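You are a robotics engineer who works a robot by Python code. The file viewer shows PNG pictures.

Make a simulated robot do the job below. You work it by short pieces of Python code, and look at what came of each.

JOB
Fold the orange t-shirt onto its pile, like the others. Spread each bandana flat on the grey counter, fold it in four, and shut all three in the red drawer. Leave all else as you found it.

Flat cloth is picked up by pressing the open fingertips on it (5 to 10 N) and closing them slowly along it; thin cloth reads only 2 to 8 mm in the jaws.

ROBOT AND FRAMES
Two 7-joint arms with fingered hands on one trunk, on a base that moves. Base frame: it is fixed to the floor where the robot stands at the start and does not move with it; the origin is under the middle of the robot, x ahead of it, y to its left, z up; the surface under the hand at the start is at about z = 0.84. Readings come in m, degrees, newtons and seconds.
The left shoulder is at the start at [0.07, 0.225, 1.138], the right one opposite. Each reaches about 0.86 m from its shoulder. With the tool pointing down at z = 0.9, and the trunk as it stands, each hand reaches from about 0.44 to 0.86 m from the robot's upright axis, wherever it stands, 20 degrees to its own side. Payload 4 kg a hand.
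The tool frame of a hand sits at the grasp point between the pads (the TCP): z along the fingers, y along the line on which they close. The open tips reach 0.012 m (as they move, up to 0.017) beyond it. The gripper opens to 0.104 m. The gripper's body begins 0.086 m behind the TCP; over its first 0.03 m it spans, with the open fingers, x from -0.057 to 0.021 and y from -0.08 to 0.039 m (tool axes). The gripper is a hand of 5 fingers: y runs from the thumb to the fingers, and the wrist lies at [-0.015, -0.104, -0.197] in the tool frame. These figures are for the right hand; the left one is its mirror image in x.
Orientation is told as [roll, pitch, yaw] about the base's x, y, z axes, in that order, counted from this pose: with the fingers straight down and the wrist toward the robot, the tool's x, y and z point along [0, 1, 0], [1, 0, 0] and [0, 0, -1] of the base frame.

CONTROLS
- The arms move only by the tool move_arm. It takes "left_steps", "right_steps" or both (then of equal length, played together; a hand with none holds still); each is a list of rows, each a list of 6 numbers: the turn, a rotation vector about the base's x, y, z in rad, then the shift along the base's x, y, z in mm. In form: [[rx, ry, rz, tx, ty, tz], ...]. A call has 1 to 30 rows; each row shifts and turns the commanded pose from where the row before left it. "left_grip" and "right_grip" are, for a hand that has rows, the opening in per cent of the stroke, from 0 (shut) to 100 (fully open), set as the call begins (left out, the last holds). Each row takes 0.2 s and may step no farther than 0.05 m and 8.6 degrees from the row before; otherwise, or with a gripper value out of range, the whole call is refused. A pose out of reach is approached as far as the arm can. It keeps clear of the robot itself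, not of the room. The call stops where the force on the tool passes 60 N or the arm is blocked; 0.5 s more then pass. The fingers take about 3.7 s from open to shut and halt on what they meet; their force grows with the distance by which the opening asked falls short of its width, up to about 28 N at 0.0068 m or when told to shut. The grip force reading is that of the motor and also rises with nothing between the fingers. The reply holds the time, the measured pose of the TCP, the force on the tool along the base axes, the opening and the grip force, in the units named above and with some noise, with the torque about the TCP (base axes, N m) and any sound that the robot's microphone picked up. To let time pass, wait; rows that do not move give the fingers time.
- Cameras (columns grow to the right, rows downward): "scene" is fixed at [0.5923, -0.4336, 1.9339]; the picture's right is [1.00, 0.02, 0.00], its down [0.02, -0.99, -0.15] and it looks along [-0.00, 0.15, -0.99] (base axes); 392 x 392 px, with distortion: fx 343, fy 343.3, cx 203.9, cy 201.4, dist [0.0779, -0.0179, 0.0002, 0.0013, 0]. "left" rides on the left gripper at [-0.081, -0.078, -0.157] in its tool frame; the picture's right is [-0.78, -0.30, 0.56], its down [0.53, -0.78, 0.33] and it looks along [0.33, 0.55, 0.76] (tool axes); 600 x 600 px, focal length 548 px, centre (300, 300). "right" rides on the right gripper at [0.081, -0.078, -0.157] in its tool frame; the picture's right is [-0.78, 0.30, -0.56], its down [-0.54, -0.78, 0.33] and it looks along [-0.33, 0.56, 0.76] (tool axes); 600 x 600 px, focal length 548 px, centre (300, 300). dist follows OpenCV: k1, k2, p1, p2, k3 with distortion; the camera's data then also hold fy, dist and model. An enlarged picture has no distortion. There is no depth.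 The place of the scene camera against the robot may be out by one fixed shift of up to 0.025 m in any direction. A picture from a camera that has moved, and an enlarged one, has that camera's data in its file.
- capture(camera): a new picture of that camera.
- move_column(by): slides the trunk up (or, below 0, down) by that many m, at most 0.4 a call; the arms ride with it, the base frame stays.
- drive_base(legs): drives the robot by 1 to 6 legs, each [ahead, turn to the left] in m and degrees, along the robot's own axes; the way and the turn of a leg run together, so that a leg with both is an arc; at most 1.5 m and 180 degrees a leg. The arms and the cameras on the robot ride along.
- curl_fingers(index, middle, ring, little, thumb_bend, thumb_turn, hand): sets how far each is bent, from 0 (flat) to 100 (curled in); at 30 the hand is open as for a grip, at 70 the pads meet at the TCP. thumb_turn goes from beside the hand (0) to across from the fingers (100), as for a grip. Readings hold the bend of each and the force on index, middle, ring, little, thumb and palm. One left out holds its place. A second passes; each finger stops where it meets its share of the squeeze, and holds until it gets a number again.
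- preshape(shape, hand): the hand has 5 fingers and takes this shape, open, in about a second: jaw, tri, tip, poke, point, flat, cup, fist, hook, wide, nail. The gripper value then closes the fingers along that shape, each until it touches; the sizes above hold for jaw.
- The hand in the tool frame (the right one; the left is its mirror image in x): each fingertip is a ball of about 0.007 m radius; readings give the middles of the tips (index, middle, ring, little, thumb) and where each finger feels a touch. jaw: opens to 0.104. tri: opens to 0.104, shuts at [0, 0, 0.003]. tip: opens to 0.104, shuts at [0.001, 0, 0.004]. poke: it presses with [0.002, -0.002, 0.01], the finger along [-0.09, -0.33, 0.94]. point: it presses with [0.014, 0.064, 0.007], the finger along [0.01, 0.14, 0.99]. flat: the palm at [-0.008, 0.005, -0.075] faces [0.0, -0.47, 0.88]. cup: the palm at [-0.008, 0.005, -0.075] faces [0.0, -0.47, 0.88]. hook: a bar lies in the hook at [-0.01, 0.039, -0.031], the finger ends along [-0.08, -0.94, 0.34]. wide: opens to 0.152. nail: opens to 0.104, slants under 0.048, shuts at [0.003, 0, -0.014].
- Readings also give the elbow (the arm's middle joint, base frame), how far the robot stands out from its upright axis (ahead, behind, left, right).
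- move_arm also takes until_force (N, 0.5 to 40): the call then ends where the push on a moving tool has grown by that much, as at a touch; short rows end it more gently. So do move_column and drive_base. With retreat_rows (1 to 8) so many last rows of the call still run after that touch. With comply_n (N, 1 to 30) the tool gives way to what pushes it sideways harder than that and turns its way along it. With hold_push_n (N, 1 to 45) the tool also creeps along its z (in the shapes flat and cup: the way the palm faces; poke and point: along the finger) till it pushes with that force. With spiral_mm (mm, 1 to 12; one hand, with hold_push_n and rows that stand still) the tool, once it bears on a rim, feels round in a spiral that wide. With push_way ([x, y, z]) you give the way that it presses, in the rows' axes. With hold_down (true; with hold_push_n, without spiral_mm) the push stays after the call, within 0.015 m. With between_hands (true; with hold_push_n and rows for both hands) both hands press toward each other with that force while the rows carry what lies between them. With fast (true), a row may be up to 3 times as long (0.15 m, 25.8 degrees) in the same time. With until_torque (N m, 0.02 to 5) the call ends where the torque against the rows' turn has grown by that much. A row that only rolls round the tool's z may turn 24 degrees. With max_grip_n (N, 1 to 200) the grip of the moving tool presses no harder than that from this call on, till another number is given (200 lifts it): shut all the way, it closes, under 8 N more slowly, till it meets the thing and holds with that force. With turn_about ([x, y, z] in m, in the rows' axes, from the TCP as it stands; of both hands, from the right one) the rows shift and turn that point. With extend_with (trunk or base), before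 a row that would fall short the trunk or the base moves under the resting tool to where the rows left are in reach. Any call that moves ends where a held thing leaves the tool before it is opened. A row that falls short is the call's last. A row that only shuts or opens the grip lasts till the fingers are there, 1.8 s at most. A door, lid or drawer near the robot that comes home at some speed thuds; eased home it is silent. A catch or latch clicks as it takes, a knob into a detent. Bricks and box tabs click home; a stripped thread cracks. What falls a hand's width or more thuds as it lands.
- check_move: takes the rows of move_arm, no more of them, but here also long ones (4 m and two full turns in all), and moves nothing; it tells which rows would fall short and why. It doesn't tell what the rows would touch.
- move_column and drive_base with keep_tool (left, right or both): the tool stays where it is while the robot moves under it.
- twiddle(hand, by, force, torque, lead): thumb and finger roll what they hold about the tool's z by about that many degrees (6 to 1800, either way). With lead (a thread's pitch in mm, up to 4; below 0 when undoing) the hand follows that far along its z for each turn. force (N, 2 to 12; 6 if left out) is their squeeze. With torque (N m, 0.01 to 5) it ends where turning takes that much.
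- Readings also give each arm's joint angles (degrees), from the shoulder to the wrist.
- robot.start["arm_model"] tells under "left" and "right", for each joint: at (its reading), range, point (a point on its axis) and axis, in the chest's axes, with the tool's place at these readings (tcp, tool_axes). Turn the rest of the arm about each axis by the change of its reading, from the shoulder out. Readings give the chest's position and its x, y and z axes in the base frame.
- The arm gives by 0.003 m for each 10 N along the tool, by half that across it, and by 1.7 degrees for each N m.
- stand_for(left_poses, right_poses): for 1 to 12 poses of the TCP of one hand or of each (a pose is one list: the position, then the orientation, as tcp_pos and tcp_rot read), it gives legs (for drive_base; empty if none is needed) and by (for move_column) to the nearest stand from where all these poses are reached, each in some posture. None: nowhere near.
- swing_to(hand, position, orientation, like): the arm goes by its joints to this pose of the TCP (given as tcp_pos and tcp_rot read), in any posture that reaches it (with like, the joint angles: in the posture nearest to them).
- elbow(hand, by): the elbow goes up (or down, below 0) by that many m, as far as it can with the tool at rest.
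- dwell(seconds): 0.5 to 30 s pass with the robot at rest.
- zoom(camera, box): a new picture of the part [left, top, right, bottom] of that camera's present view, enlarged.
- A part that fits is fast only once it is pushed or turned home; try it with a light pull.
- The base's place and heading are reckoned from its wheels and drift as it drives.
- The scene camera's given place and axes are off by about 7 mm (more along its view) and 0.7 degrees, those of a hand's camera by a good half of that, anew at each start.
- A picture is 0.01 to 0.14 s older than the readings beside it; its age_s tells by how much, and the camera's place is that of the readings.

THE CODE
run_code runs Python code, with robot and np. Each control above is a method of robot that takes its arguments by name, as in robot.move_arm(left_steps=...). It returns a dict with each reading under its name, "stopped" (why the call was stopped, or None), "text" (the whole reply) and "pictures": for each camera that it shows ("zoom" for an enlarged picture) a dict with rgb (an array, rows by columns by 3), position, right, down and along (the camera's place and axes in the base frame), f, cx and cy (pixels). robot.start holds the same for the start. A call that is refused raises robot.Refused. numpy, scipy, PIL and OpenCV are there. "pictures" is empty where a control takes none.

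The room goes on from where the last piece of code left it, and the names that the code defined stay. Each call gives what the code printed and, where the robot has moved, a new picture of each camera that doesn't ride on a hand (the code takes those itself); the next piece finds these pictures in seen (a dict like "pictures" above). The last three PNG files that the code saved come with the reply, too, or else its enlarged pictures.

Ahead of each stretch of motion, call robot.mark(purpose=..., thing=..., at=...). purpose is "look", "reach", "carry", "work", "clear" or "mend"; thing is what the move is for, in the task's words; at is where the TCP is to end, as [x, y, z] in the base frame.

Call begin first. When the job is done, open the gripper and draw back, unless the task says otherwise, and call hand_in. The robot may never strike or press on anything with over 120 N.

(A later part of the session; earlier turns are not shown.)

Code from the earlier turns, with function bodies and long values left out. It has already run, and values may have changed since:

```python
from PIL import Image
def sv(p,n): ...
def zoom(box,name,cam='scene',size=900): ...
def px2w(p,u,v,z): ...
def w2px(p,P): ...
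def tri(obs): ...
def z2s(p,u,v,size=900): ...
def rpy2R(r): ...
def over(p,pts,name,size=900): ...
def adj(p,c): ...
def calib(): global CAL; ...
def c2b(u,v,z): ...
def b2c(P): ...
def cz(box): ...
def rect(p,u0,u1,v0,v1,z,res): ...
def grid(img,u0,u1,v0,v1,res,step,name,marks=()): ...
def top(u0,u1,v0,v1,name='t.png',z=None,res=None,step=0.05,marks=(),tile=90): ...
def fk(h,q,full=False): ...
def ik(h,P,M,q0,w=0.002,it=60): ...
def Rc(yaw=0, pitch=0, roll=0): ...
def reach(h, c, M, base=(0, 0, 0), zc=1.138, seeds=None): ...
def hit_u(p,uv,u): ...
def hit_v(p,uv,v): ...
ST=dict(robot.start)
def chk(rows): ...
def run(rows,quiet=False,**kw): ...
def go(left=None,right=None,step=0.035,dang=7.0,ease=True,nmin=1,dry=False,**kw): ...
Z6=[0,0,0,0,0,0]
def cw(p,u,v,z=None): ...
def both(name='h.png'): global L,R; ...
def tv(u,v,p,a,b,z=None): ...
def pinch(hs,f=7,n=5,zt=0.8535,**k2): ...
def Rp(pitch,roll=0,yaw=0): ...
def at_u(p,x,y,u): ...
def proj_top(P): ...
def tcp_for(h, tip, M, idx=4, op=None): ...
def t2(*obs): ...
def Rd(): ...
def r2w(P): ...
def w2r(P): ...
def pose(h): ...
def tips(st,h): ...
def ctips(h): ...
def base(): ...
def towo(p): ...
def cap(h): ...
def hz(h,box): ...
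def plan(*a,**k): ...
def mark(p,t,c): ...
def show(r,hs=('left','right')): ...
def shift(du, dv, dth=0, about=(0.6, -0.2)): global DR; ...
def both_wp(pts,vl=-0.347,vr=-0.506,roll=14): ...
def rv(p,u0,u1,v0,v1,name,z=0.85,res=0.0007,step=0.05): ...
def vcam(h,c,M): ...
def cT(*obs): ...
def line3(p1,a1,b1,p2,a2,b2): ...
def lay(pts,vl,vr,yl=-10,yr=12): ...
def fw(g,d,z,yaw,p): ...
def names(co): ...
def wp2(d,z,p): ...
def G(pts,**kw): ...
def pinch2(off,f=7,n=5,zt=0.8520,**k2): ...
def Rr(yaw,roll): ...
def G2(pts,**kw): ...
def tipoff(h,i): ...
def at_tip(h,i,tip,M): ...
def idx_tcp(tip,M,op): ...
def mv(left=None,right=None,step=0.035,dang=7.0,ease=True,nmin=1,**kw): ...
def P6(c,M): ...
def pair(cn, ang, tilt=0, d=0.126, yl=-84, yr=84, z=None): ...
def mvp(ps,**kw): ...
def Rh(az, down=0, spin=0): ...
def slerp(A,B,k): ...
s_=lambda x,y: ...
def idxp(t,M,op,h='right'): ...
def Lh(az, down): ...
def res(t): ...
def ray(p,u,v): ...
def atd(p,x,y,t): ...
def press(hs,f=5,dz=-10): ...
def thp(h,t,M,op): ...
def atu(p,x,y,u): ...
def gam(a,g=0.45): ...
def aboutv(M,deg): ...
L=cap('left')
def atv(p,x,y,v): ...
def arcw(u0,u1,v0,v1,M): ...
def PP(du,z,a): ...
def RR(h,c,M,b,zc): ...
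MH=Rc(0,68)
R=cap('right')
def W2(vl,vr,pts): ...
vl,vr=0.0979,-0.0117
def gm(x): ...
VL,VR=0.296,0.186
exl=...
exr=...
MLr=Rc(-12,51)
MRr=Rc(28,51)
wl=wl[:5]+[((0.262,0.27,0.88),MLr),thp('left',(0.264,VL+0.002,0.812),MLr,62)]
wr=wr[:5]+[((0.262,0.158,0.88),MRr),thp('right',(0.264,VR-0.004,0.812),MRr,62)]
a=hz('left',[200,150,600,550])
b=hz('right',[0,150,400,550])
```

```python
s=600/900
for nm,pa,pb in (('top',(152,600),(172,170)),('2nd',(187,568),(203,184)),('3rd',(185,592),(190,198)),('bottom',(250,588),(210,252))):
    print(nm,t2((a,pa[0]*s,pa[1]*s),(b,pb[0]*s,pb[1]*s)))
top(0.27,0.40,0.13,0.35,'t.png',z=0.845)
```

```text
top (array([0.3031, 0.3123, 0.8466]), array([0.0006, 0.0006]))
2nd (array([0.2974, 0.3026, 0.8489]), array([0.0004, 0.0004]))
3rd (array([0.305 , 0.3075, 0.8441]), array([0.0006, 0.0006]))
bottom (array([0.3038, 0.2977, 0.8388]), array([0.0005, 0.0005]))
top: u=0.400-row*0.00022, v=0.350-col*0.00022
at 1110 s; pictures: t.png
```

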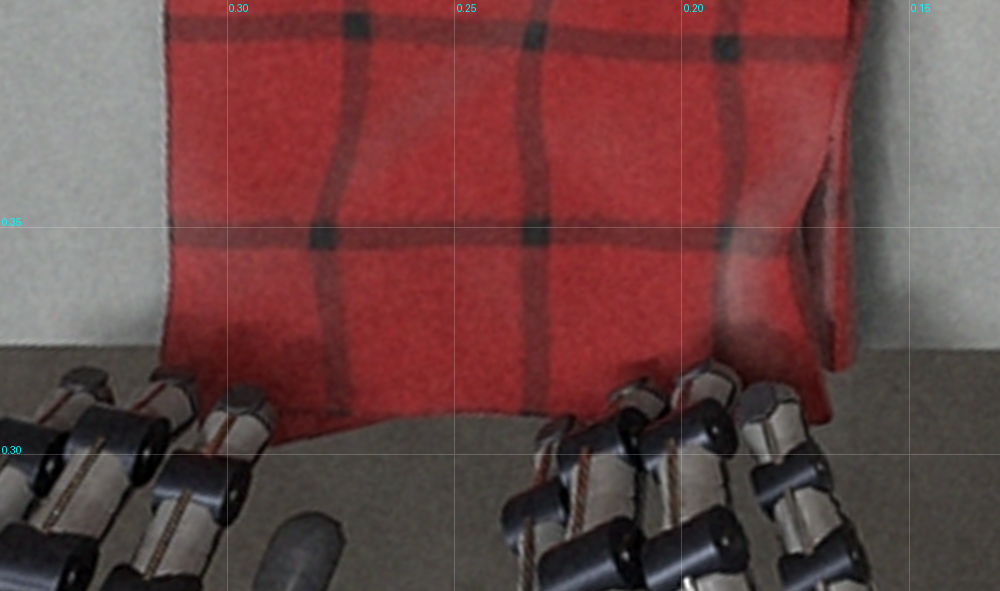

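```python
wl=[idxp((0.330,0.284,0.874),MLr,62,'left'),idxp((0.339,0.285,0.862),MLr,62,'left')]
wr=[idxp((0.335,0.198,0.876),MRr,62,'right'),idxp((0.347,0.195,0.863),MRr,62,'right')]
mark('work','red bandana',wr[-1][0])
mv(left=wl,right=wr,step=0.012)
press(['left','right'],4.5,dz=-10)
print(ctips('left'),ctips('right'))
pl,Ml=pose('left'); pr,Mr=pose('right')
dl=0.326-ctips('left')[0][0]; dr=0.3255-ctips('right')[0][0]; print(dl,dr)
mv(left=[(tuple(pl+[dl,0,0]),Ml)],right=[(tuple(pr+[dr,0,0]),Mr)],step=0.005,hold_push_n=4.5,push_way=[0,0,-1])
print(ctips('left'),ctips('right'))
top(0.26,0.50,0.10,0.38,'t.png',z=0.845)
both('h.png')
```

```text
L c [0.3121 0.2967 0.8359] rot [-0.4, -51.0, -25.8] F [2.1, 0.4, -0.7] op 0.0622 gf 0.0 elb [-0.09  0.48  1.09]
R c [0.3243 0.1773 0.836 ] rot [0.6, -51.2, 13.5] F [-2.2, -2.6, -1.2] op 0.0622 gf 0.0 elb [ 0.04 -0.22  0.95]
  t 1112.1 chest z 1.1867 ['stops so far: 2, the hardest at 76 N']
L c [0.3118 0.2966 0.8208] rot [-0.2, -51.4, -25.8] F [3.4, 1.7, 3.4] op 0.0655 gf 0.1 elb [-0.09  0.47  1.08]
R c [0.3239 0.1769 0.8194] rot [0.6, -51.4, 13.5] F [-1.4, -3.0, 4.3] op 0.0653 gf 0.1 elb [ 0.03 -0.22  0.95]
  t 1113.6 chest z 1.1867 ['stops so far: 2, the hardest at 76 N']
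[[0.3389 0.2854 0.85  ]
 [0.3416 0.3021 0.8502]
 [0.3417 0.3186 0.8526]
 [0.3366 0.3352 0.8604]
 [0.2891 0.301  0.7874]] [[0.3456 0.1955 0.8484]
 [0.3541 0.1802 0.848 ]
 [0.3592 0.1643 0.8509]
 [0.3592 0.1463 0.8596]
 [0.3034 0.1668 0.7867]]
-0.012899999999999967 -0.020100000000000007
L c [0.3003 0.2961 0.8208] rot [-0.3, -51.7, -25.8] F [4.5, -0.1, 6.4] op 0.0634 gf 0.0 elb [-0.09  0.47  1.08]
R c [0.3041 0.1769 0.8196] rot [0.6, -51.6, 13.4] F [0.7, -2.5, 4.2] op 0.0638 gf 0.1 elb [ 0.02 -0.22  0.94]
  t 1115.4 chest z 1.1867 ['stops so far: 2, the hardest at 76 N']
[[0.3268 0.2843 0.85  ]
 [0.3286 0.3018 0.8494]
 [0.3301 0.3182 0.8527]
 [0.3249 0.3348 0.8604]
 [0.2777 0.3005 0.7873]] [[0.3258 0.1954 0.8487]
 [0.3342 0.1801 0.8483]
 [0.3393 0.1642 0.8511]
 [0.3392 0.1462 0.8599]
 [0.2837 0.1669 0.7868]]
top: u=0.500-row*0.00028, v=0.380-col*0.00028
at 1115 s; pictures: scene, t.png, h.png
```

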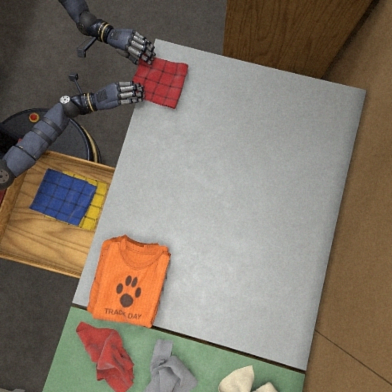

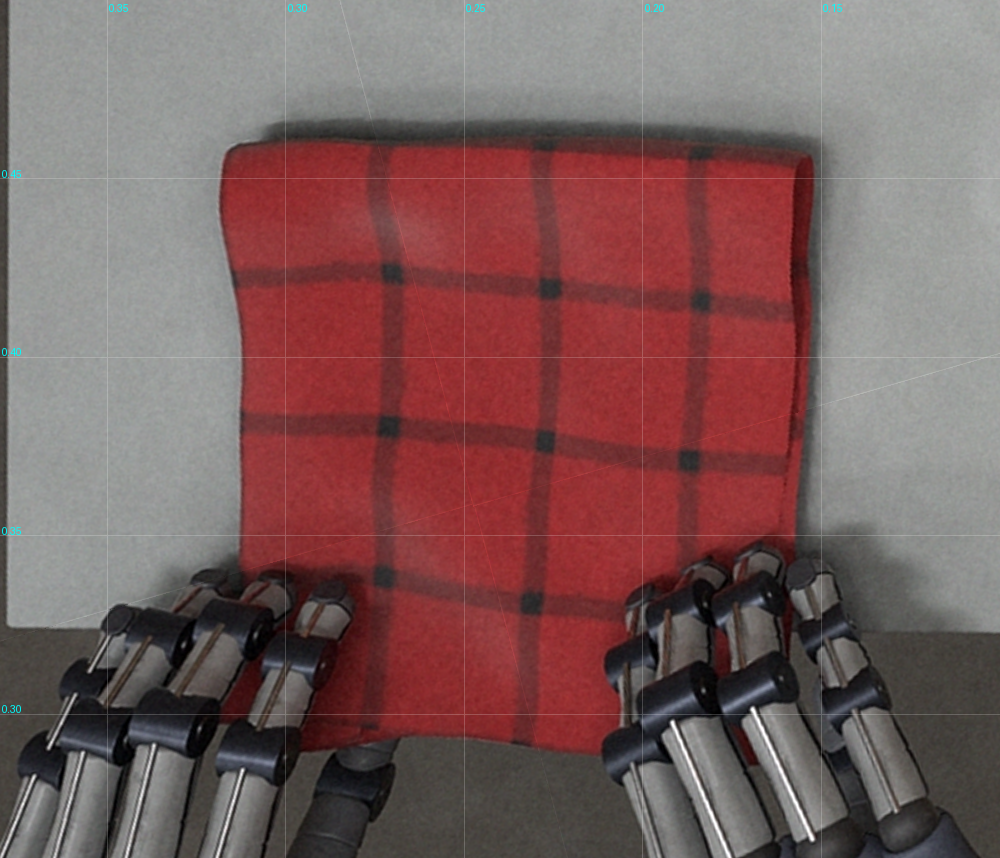

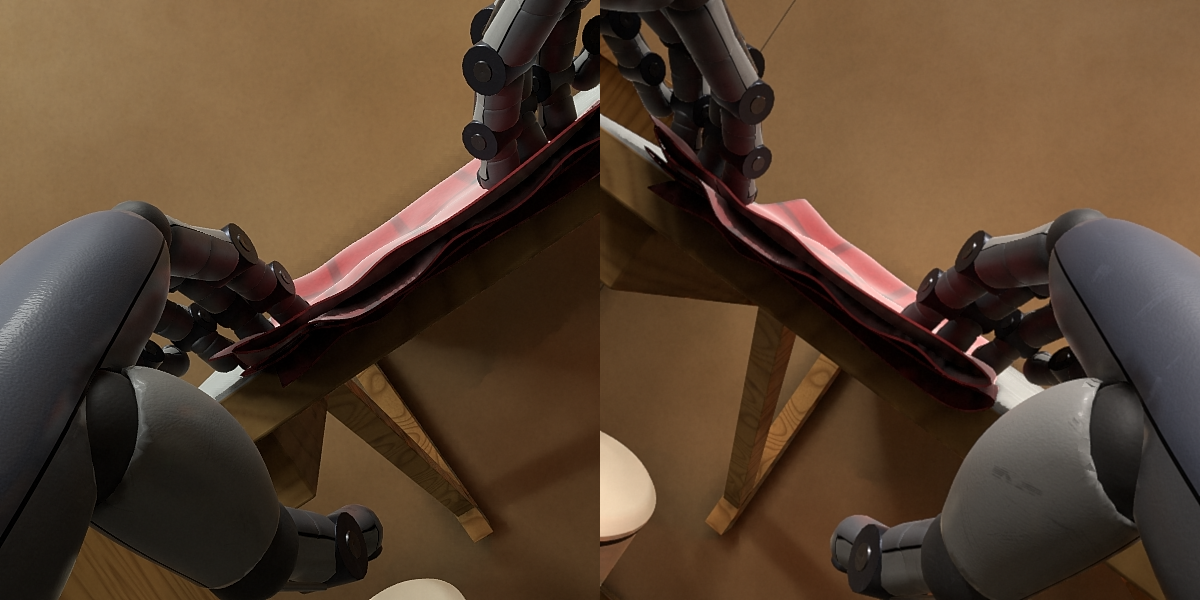

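```python
pl,Ml=pose('left'); pr,Mr=pose('right')
dy=0.052*(62-18)/100
mark('reach','red bandana',pr+b2c(Mr[:,1])*dy)
mv(left=[(tuple(pl+b2c(Ml[:,1])*dy+[0,0,0.0003]),Ml)],right=[(tuple(pr+b2c(Mr[:,1])*dy+[-0.001,0,0.0003]),Mr)],nmin=8,ease=False,left_grip=18,right_grip=18)
print(ctips('left'),ctips('right'))
a=hz('left',[200,250,500,550]); b=hz('right',[100,250,400,550])
Image.fromarray(np.hstack([gm(a['rgb']),gm(b['rgb'])])).resize((1800,900),Image.LANCZOS).save('h.png')
```

```text
L c [0.3134 0.2935 0.8382] rot [-0.4, -51.2, -25.7] F [1.5, 1.2, 2.2] op 0.0211 gf 18.3 elb [-0.09  0.48  1.09]
R c [0.3147 0.1833 0.8369] rot [0.7, -51.3, 13.4] F [-0.6, -1.5, 3.0] op 0.0206 gf 5.3 elb [ 0.03 -0.22  0.95]
  t 1117.5 chest z 1.1867 ['right_touch: [-, -, -, -, [-0.0037, -0.0098, 0.0099]]', 'stops so far: 2, the hardest at 76 N']
[[0.3262 0.2842 0.8495]
 [0.3311 0.3016 0.8496]
 [0.3297 0.319  0.8517]
 [0.3253 0.3352 0.8605]
 [0.3051 0.2952 0.8237]] [[0.3242 0.1951 0.8478]
 [0.3321 0.1798 0.8489]
 [0.3355 0.1632 0.8486]
 [0.3352 0.1459 0.8565]
 [0.3098 0.1821 0.8288]]
at 1118 s; pictures: scene, h.png
```

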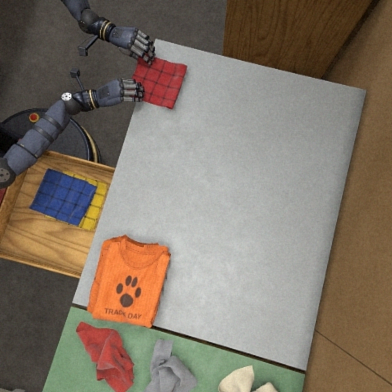

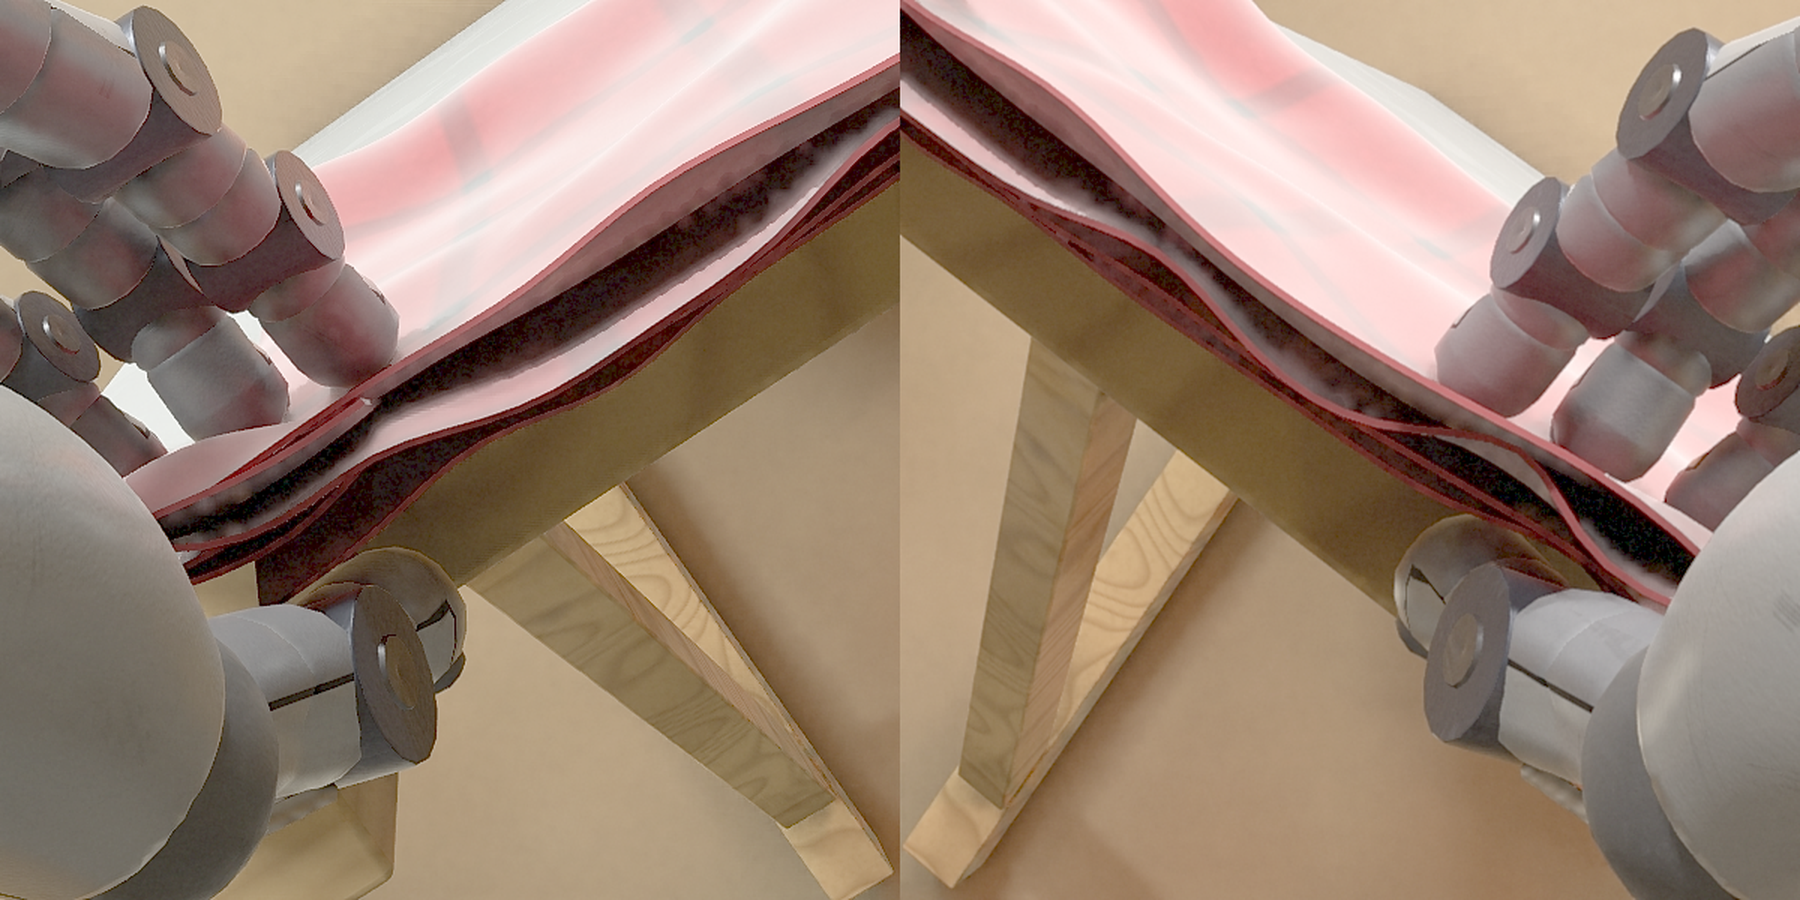

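```python
VL,VR=0.292,0.185
path=[(0.308,0.832),(0.3088,0.844),(0.3105,0.853)]
mv(left=[thp('left',(u,VL,z),MLr,22) for u,z in path],right=[thp('right',(u,VR,z),MRr,22) for u,z in path],step=0.006,left_grip=22,right_grip=22)
print(ctips('left'),ctips('right'))
a=hz('left',[200,250,500,550]); b=hz('right',[100,250,400,550])
Image.fromarray(np.hstack([gm(a['rgb']),gm(b['rgb'])])).resize((1800,900),Image.LANCZOS).save('h.png')
```

```text
L c [0.3198 0.2894 0.8666] rot [0.3, -51.1, -26.7] F [3.4, 1.1, -1.3] op 0.0228 gf 0.0 elb [-0.1   0.48  1.1 ]
R c [0.3207 0.1897 0.8681] rot [-0.3, -51.2, 14.1] F [-2.3, -1.5, -2.1] op 0.0223 gf 0.1 elb [ 0.05 -0.22  0.97]
  t 1121.5 chest z 1.1871 ['stops so far: 2, the hardest at 76 N']
[[0.3331 0.2808 0.8788]
 [0.3369 0.2965 0.8796]
 [0.3364 0.3143 0.8815]
 [0.3315 0.3294 0.8905]
 [0.3102 0.2919 0.8488]] [[0.3306 0.2016 0.8801]
 [0.3392 0.187  0.8809]
 [0.3451 0.1716 0.8827]
 [0.3434 0.1548 0.8922]
 [0.3114 0.1844 0.8508]]
at 1122 s; pictures: scene, h.png
```

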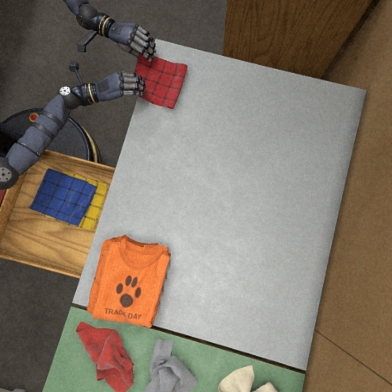

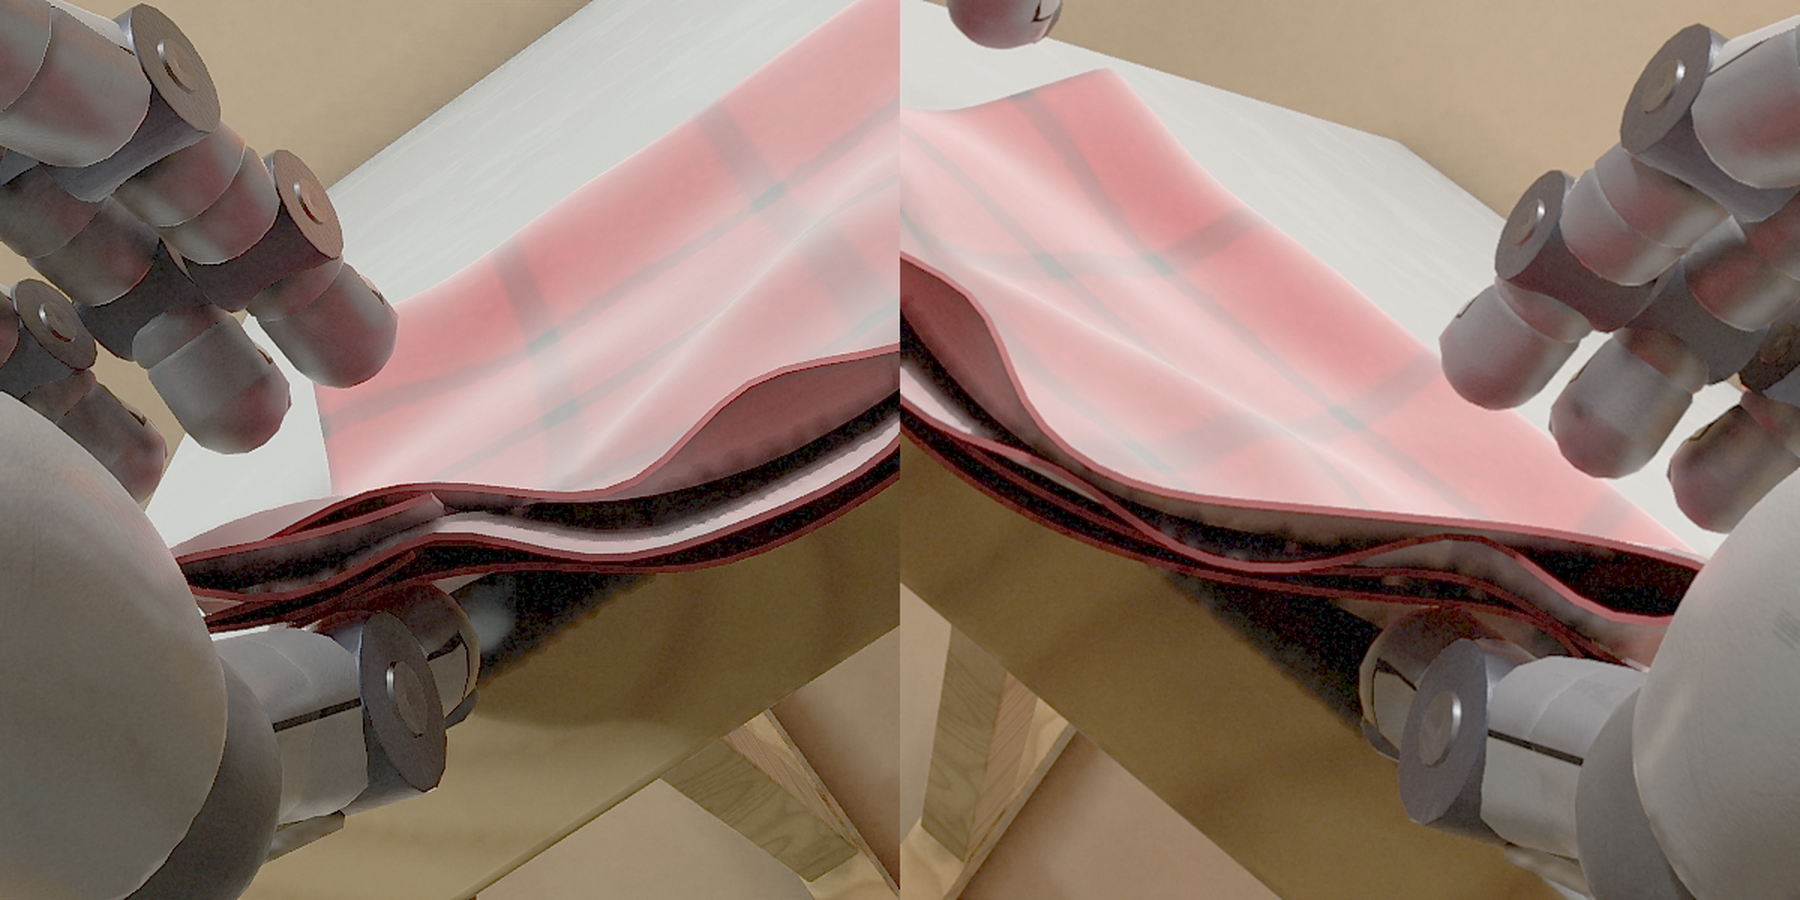

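```python
path=[(0.314,0.857,12),(0.318,0.859,0)]
mv(left=[thp('left',(u,VL,z),MLr,o) for u,z,o in path],right=[thp('right',(u,VR,z),MRr,o) for u,z,o in path],nmin=5,ease=False,left_grip=0,right_grip=0)
show(robot.move_arm(left_steps=[Z6]*2,right_steps=[Z6]*2))
print(ST['left_fingertips'],ST['right_fingertips'])
a=hz('left',[200,250,500,550]); b=hz('right',[100,250,400,550])
Image.fromarray(np.hstack([gm(a['rgb']),gm(b['rgb'])])).resize((1800,900),Image.LANCZOS).save('h.png')
top(0.26,0.50,0.10,0.38,'t.png',z=0.85)
```

```text
L c [0.32   0.2913 0.8661] rot [-0.1, -50.6, -26.4] F [4.1, 0.2, 0.1] op 0.0 gf 28.1 elb [-0.1   0.48  1.1 ]
R c [0.3204 0.1859 0.866 ] rot [-0.2, -50.8, 13.5] F [-1.2, -2.6, -2.1] op 0.0 gf 28.4 elb [ 0.05 -0.22  0.97]
  t 1123.0 chest z 1.1871 ['stops so far: 2, the hardest at 76 N']
L c [0.3194 0.2915 0.8652] rot [0.0, -50.5, -26.5] F [-0.3, 4.2, -1.8] op 0.0 gf 28.2 elb [-0.1   0.48  1.1 ]
R c [0.3202 0.1861 0.8661] rot [-0.1, -50.7, 13.5] F [-1.4, -2.6, -2.0] op 0.0 gf 28.0 elb [ 0.05 -0.22  0.97]
  t 1123.6 chest z 1.1871 ['stops so far: 2, the hardest at 76 N']
[[-0.0078, 0.0044, 0.0046], [0.0061, 0.0051, 0.0055], [0.0278, 0.0001, 0.0009], [0.0433, 0.0017, -0.0125], [-0.0005, -0.0099, 0.0046]] [[0.0071, 0.0058, 0.0043], [-0.0056, 0.0051, 0.0054], [-0.0285, 0.0002, -0.0005], [-0.0418, 0.0023, -0.0124], [0.0017, -0.0084, 0.0046]]
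top: u=0.500-row*0.00028, v=0.380-col*0.00028
at 1125 s; pictures: scene, h.png, t.png
```

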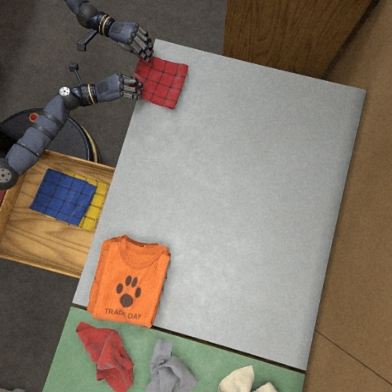

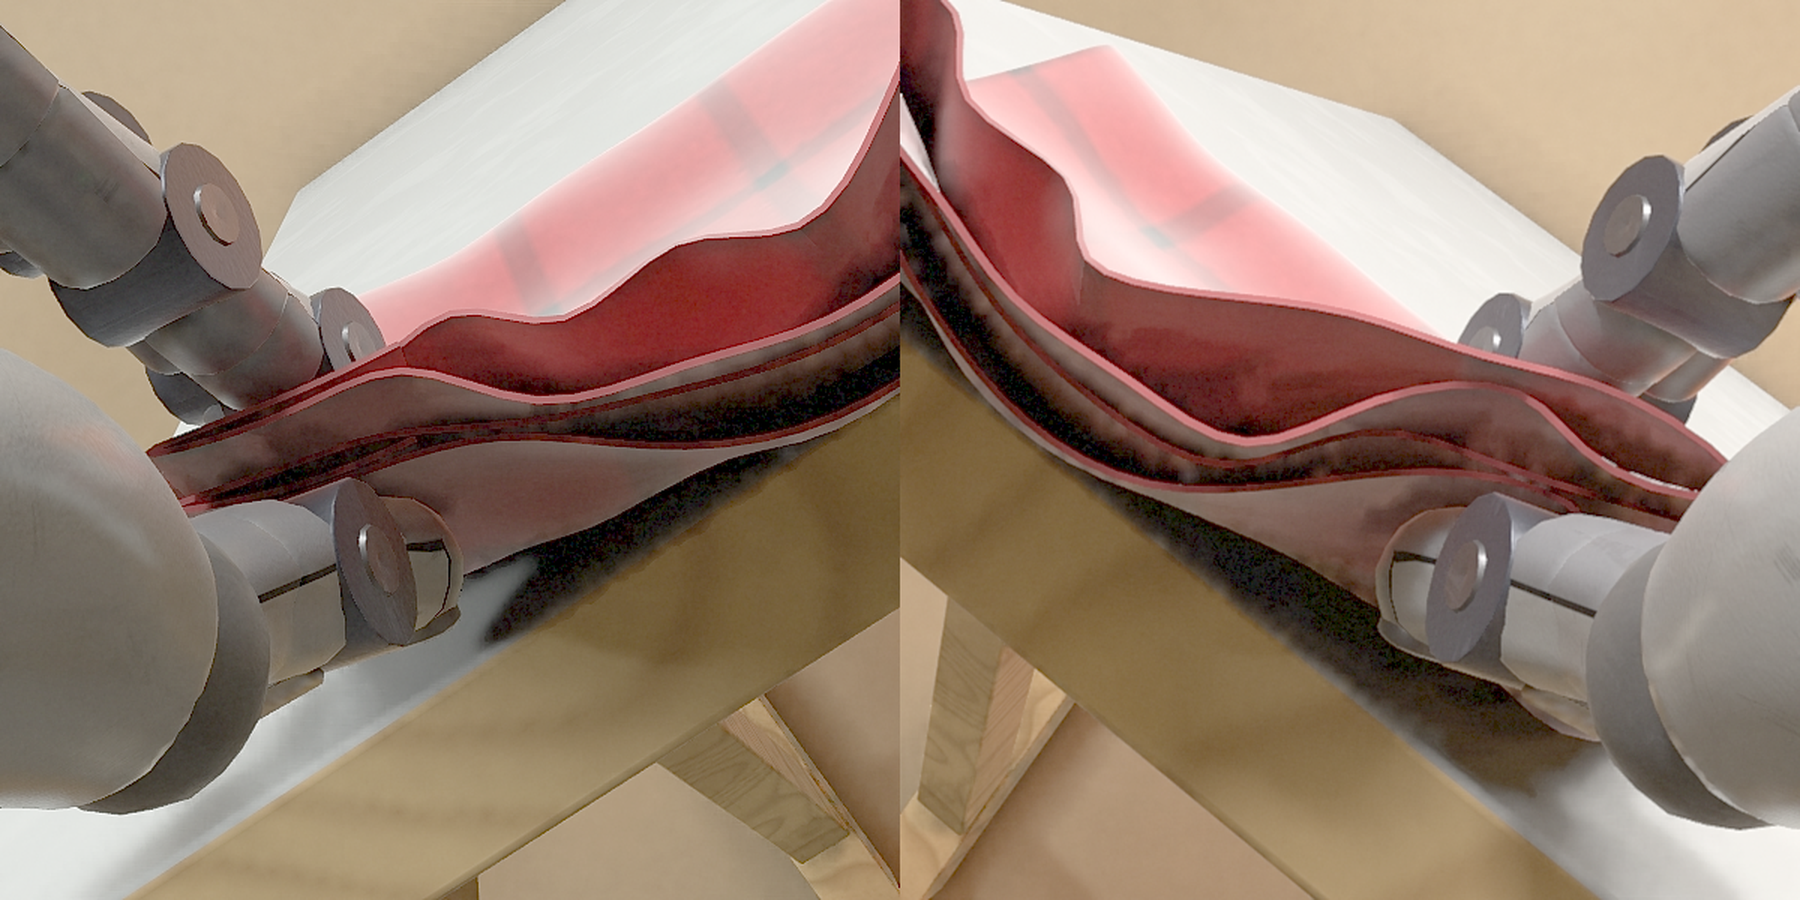

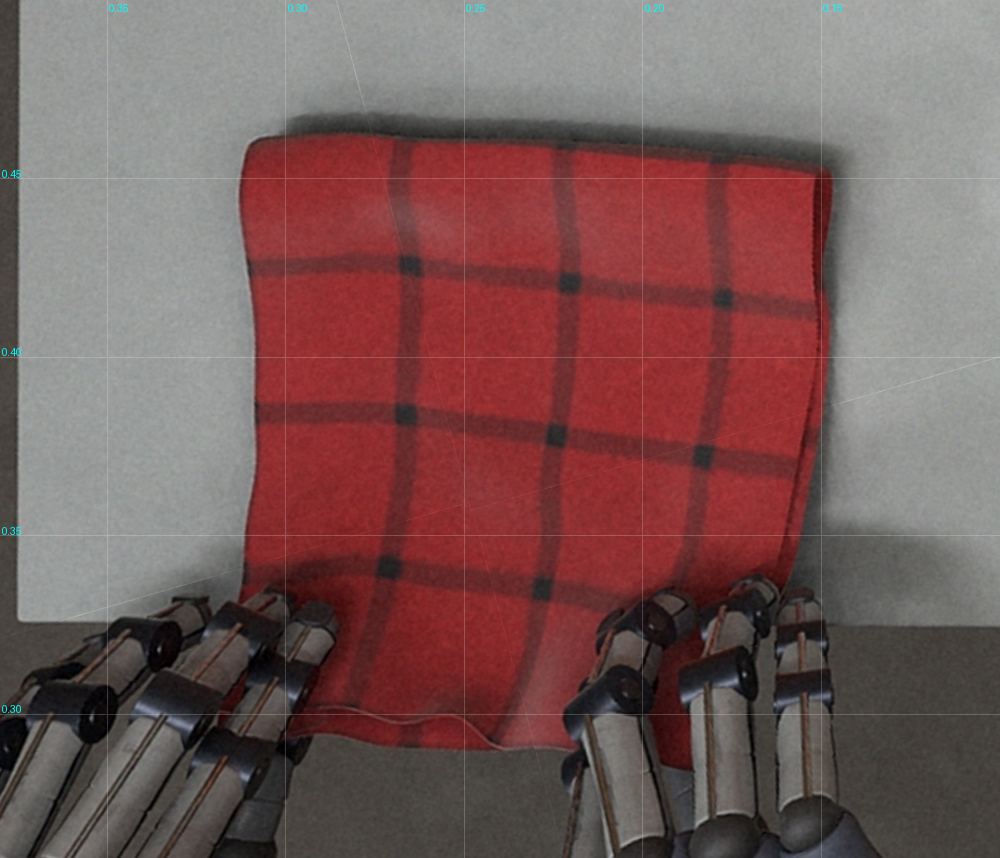

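```python
def W3(vl,vr,pts):
    return [((u,vl+dv,z),Rc(-12,p)) for u,dv,z,p in pts],[((u,vr+dv,z),Rc(28,p)) for u,dv,z,p in pts]
vl,vr=0.2915,0.186
p1=[(0.318,0,0.918,44),(0.306,-0.006,0.968,35),(0.288,-0.06,1.0,28),(0.278,-0.22,1.005,26),(0.275,-0.38,0.998,26),(0.274,-0.45,0.968,26),(0.274,-0.458,0.925,26)]
p2=[(0.266,-0.458,0.897,26),(0.205,-0.458,0.838,28),(0.165,-0.458,0.801,31),(0.143,-0.458,0.787,33)]
wl,wr=W3(vl,vr,p1+p2); go(left=wl,right=wr,step=0.024,dang=4,dry=True)
wl,wr=W3(vl,vr,p1)
mark('carry','red bandana',(0.143,vr-0.458,0.787))
mv(left=wl,right=wr,step=0.024,dang=4)
both('h.png')
top(0.04,0.40,-0.40,-0.07,'t.png',z=0.78)
```

```text
36 rows every row is in reach
left fingertips at the last pose, as now bent (base frame): [[0.113, -0.205, 0.787], [0.12, -0.194, 0.787], [0.124, -0.172, 0.788], [0.124, -0.155, 0.8], [0.105, -0.195, 0.78]]
right fingertips at the last pose, as now bent (base frame): [[0.089, -0.29, 0.786], [0.091, -0.303, 0.786], [0.09, -0.326, 0.787], [0.088, -0.341, 0.798], [0.077, -0.298, 0.779]]
L c [ 0.2752 -0.1671  0.9261] rot [-0.1, -26.2, -26.2] F [3.2, 0.4, -0.4] op 0.0 gf 27.8 elb [0.13 0.19 1.1 ]
R c [ 0.2734 -0.2733  0.9248] rot [0.2, -26.1, 13.6] F [0.6, -1.7, -0.9] op 0.0 gf 27.8 elb [-0.1  -0.58  1.12]
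  t 1132.2 chest z 1.187 ['stops so far: 2, the hardest at 76 N']
top: u=0.400-row*0.00036, v=-0.070-col*0.00036
at 1133 s; pictures: scene, h.png, t.png
```

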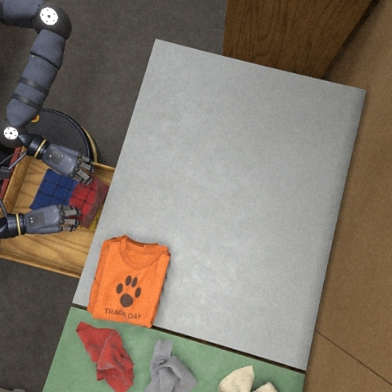

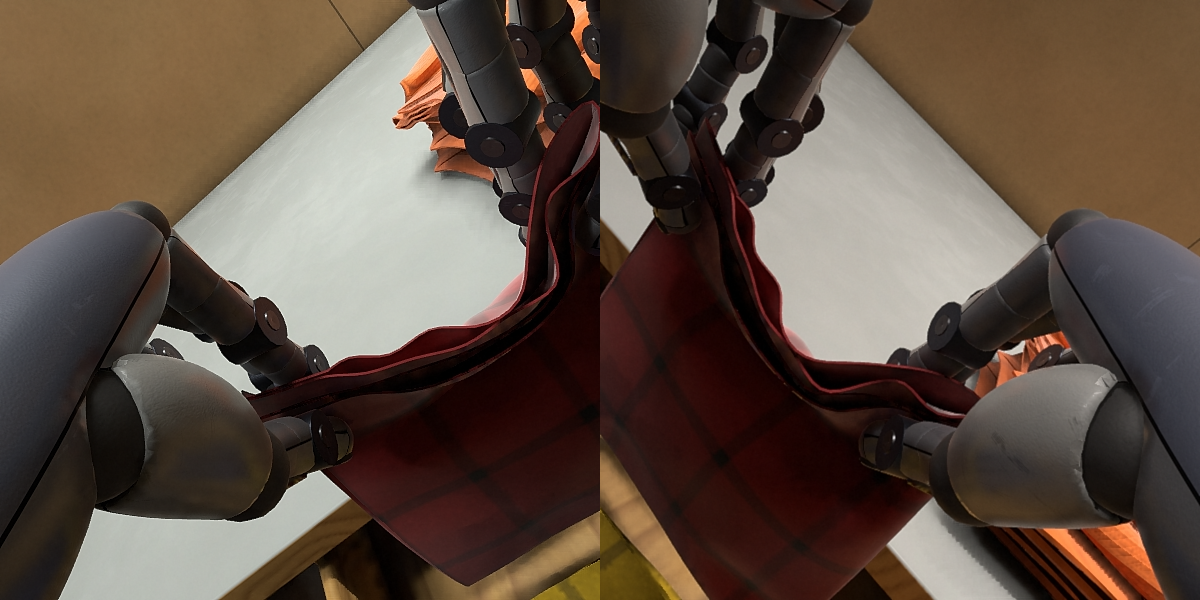

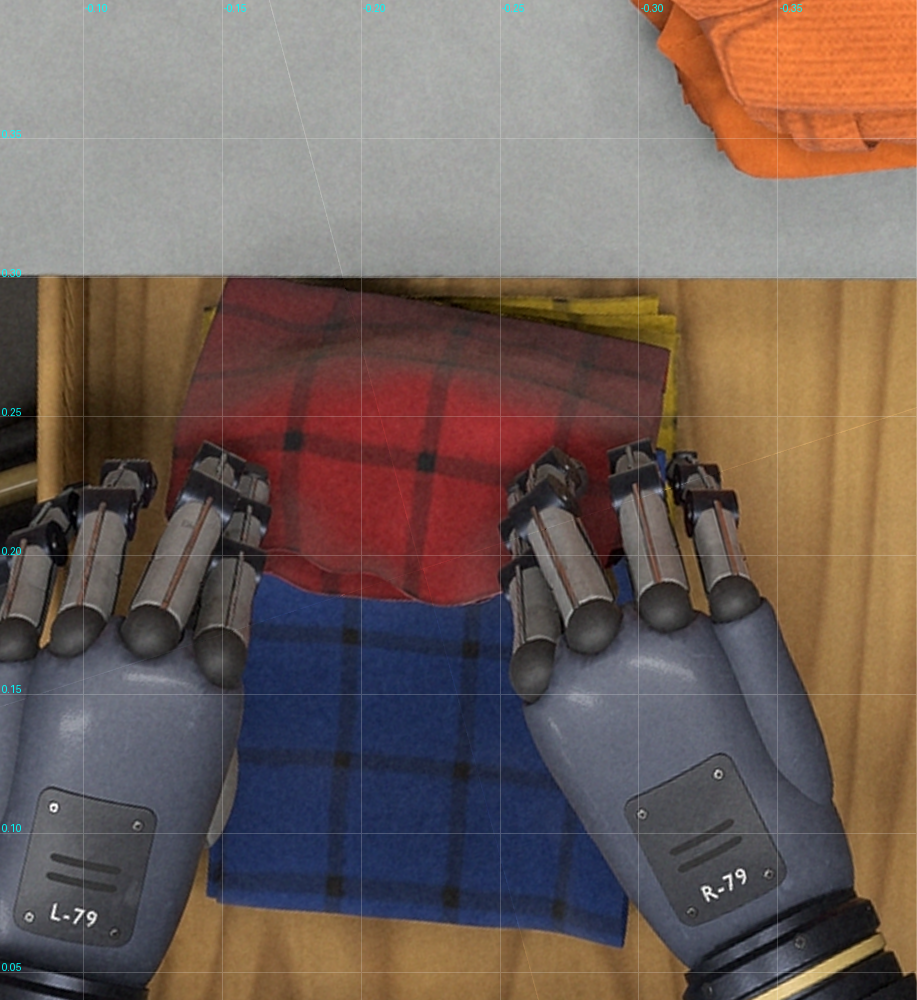

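```python
p2=[(0.260,-0.458,0.898,26),(0.200,-0.458,0.839,28),(0.161,-0.458,0.802,31),(0.138,-0.458,0.787,33)]
wl,wr=W3(vl,vr,p2)
mv(left=wl,right=wr,step=0.014,dang=4)
both('h.png')
top(0.0,0.36,-0.47,-0.07,'t.png',z=0.768)
```

```text
L c [ 0.1383 -0.1654  0.788 ] rot [0.2, -33.3, -26.2] F [3.1, 0.4, -0.5] op 0.0 gf 28.0 elb [0.05 0.18 0.96]
R c [ 0.1382 -0.2717  0.788 ] rot [-0.2, -33.0, 13.8] F [1.4, -1.8, -1.6] op 0.0 gf 28.1 elb [-0.2  -0.58  1.06]
  t 1140.0 chest z 1.1866 ['stops so far: 2, the hardest at 76 N']
top: u=0.360-row*0.00040, v=-0.070-col*0.00040
at 1141 s; pictures: scene, h.png, t.png
```

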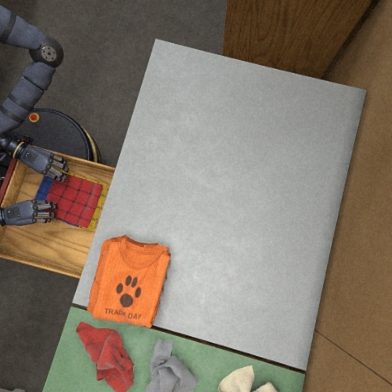

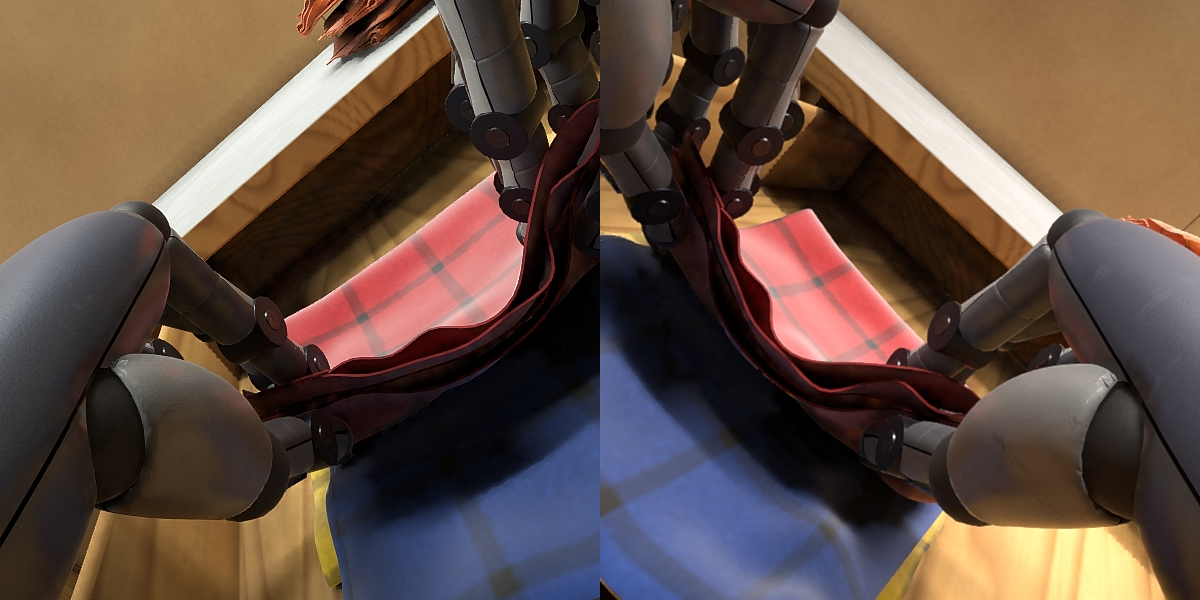

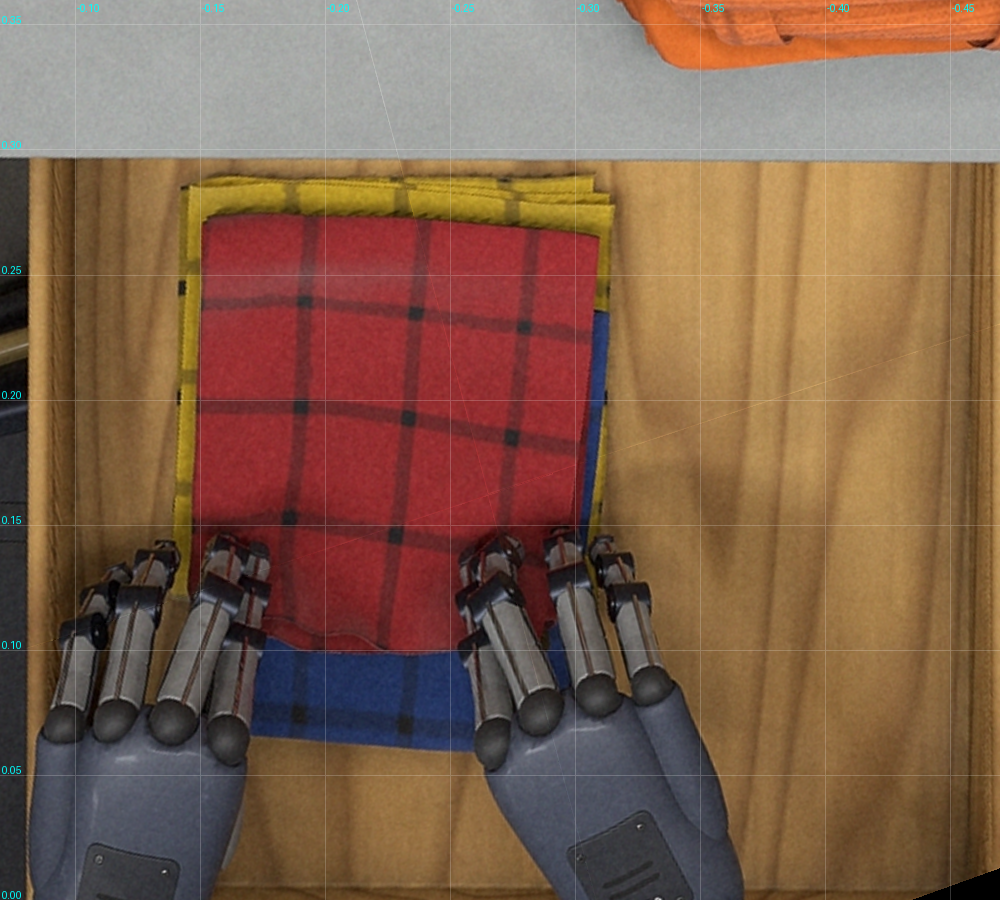

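```python
wl,wr=W3(vl,vr,[(0.113,-0.458,0.792,28)])
mark('clear','red bandana',wr[-1][0])
mv(left=wl,right=wr,nmin=8,ease=False,left_grip=46,right_grip=46)
print(ctips('left')[4],ctips('right')[4])
both('h.png')
top(0.0,0.36,-0.47,-0.07,'t.png',z=0.768)
```

```text
L c [ 0.1125 -0.1674  0.7919] rot [0.0, -28.0, -26.6] F [2.5, 0.8, -1.3] op 0.048 gf 0.0 elb [0.04 0.18 0.95]
R c [ 0.113  -0.2726  0.7919] rot [0.0, -28.1, 13.7] F [-1.6, -0.4, -0.9] op 0.0473 gf 0.0 elb [-0.2  -0.59  1.08]
  t 1142.7 chest z 1.1869 ['stops so far: 2, the hardest at 76 N']
[ 0.086  -0.1617  0.7744] [ 0.0892 -0.2854  0.774 ]
top: u=0.360-row*0.00040, v=-0.070-col*0.00040
at 1143 s; pictures: scene, h.png, t.png
```

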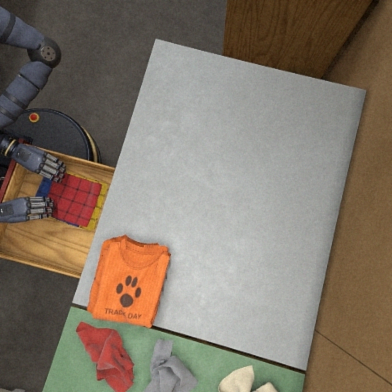

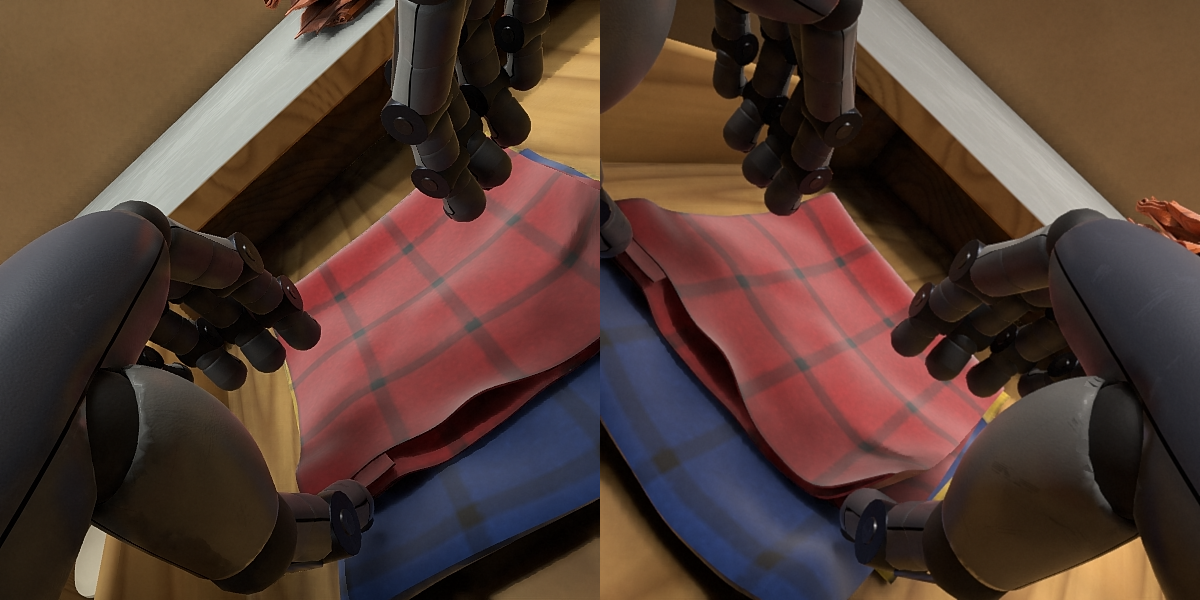

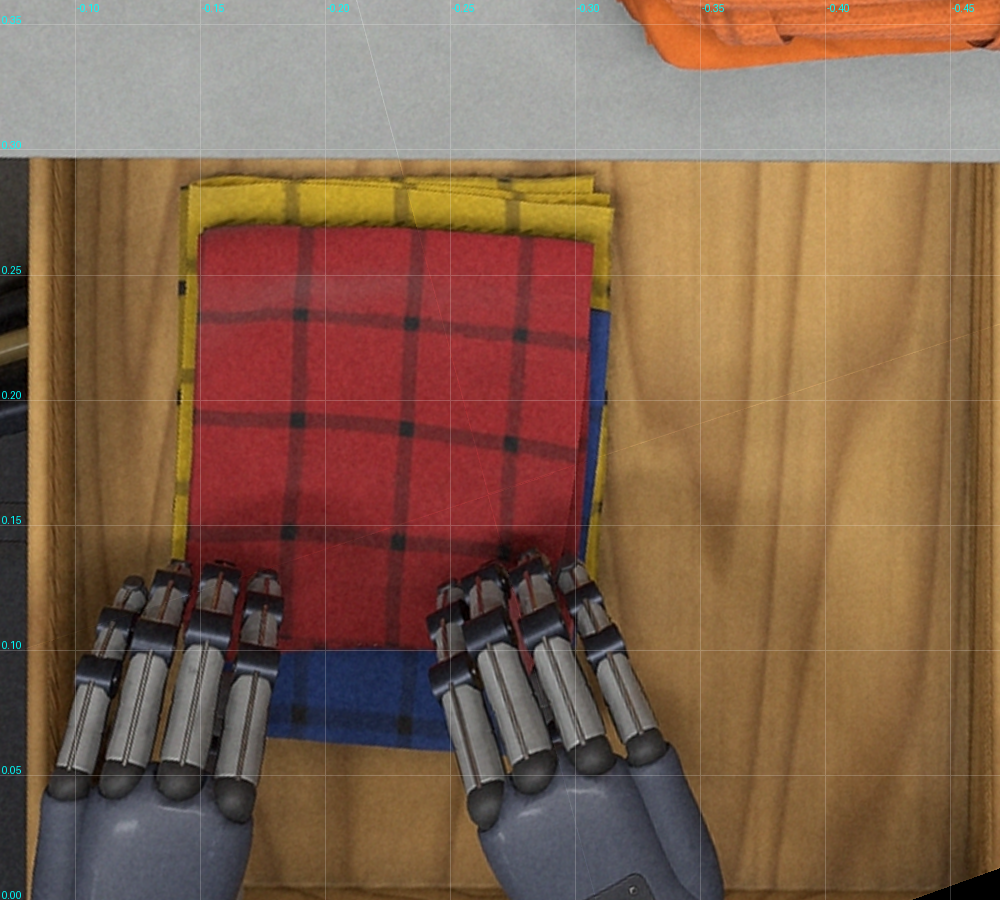

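```python
for pa,pb in (((340,297),(240,260)),((408,248),(297,324)),((377,384),(141,281)),((472,325),(203,365))): print(t2((L,*pa),(R,*pb)))
wl,wr=W3(vl,vr,[(0.103,-0.458,0.803,29),(0.118,-0.458,0.85,44)])
wl+=[((0.15,-0.10,0.895),Rc(-14,48)),((0.17,0.0,0.92),Rc(-16,48)),((0.18,0.07,0.93),Rc(-18,48)),((0.18,0.11,0.935),Rc(-18,48))]
wr+=[((0.09,-0.28,0.888),Rc(12,62)),((-0.04,-0.284,0.89),Rc(3,68)),((-0.102,-0.284,0.85),MH),((-0.102,-0.284,0.784),MH)]
go(left=wl,right=wr,step=0.03,dang=6,dry=True)
mark('reach','red drawer',(-0.06,-0.284,0.769))
mv(left=wl,right=wr,step=0.03,dang=6,right_grip=28)
print(ctips('right'))
both('h.png')
top(-0.05,0.36,-0.50,-0.05,'t.png',z=0.768)
```

```text
(array([ 0.2291, -0.1896,  0.7589]), array([0.0001, 0.0001]))
(array([ 0.2517, -0.2367,  0.7448]), array([0.0011, 0.0011]))
(array([ 0.1428, -0.1852,  0.7602]), array([0.0007, 0.0007]))
(array([ 0.1421, -0.2301,  0.7547]), array([0.0005, 0.0005]))
19 rows every row is in reach
left fingertips at the last pose, as now bent (base frame): [[0.231, 0.044, 0.955], [0.24, 0.059, 0.955], [0.247, 0.075, 0.957], [0.248, 0.091, 0.967], [0.198, 0.072, 0.909]]
right fingertips at the last pose, as now bent (base frame): [[-0.14, -0.248, 0.811], [-0.145, -0.264, 0.811], [-0.152, -0.28, 0.813], [-0.166, -0.291, 0.819], [-0.166, -0.247, 0.753]]
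L c [0.1806 0.1104 0.9346] rot [-0.2, -47.9, -32.0] F [2.0, 0.1, -1.1] op 0.048 gf 0.0 elb [-0.08  0.47  1.1 ]
R c [-0.1022 -0.2831  0.7832] rot [0.2, -68.0, -14.3] F [-1.6, -2.8, -1.5] op 0.0278 gf 0.0 elb [-0.34 -0.5   1.  ]
  t 1146.9 chest z 1.1864 ['stops so far: 2, the hardest at 76 N']
[[-0.0903 -0.277   0.8012]
 [-0.0907 -0.2937  0.8012]
 [-0.0935 -0.3112  0.8033]
 [-0.104  -0.3254  0.809 ]
 [-0.1081 -0.2829  0.7616]]
top: u=0.360-row*0.00045, v=-0.050-col*0.00045
at 1147 s; pictures: scene, h.png, t.png
```

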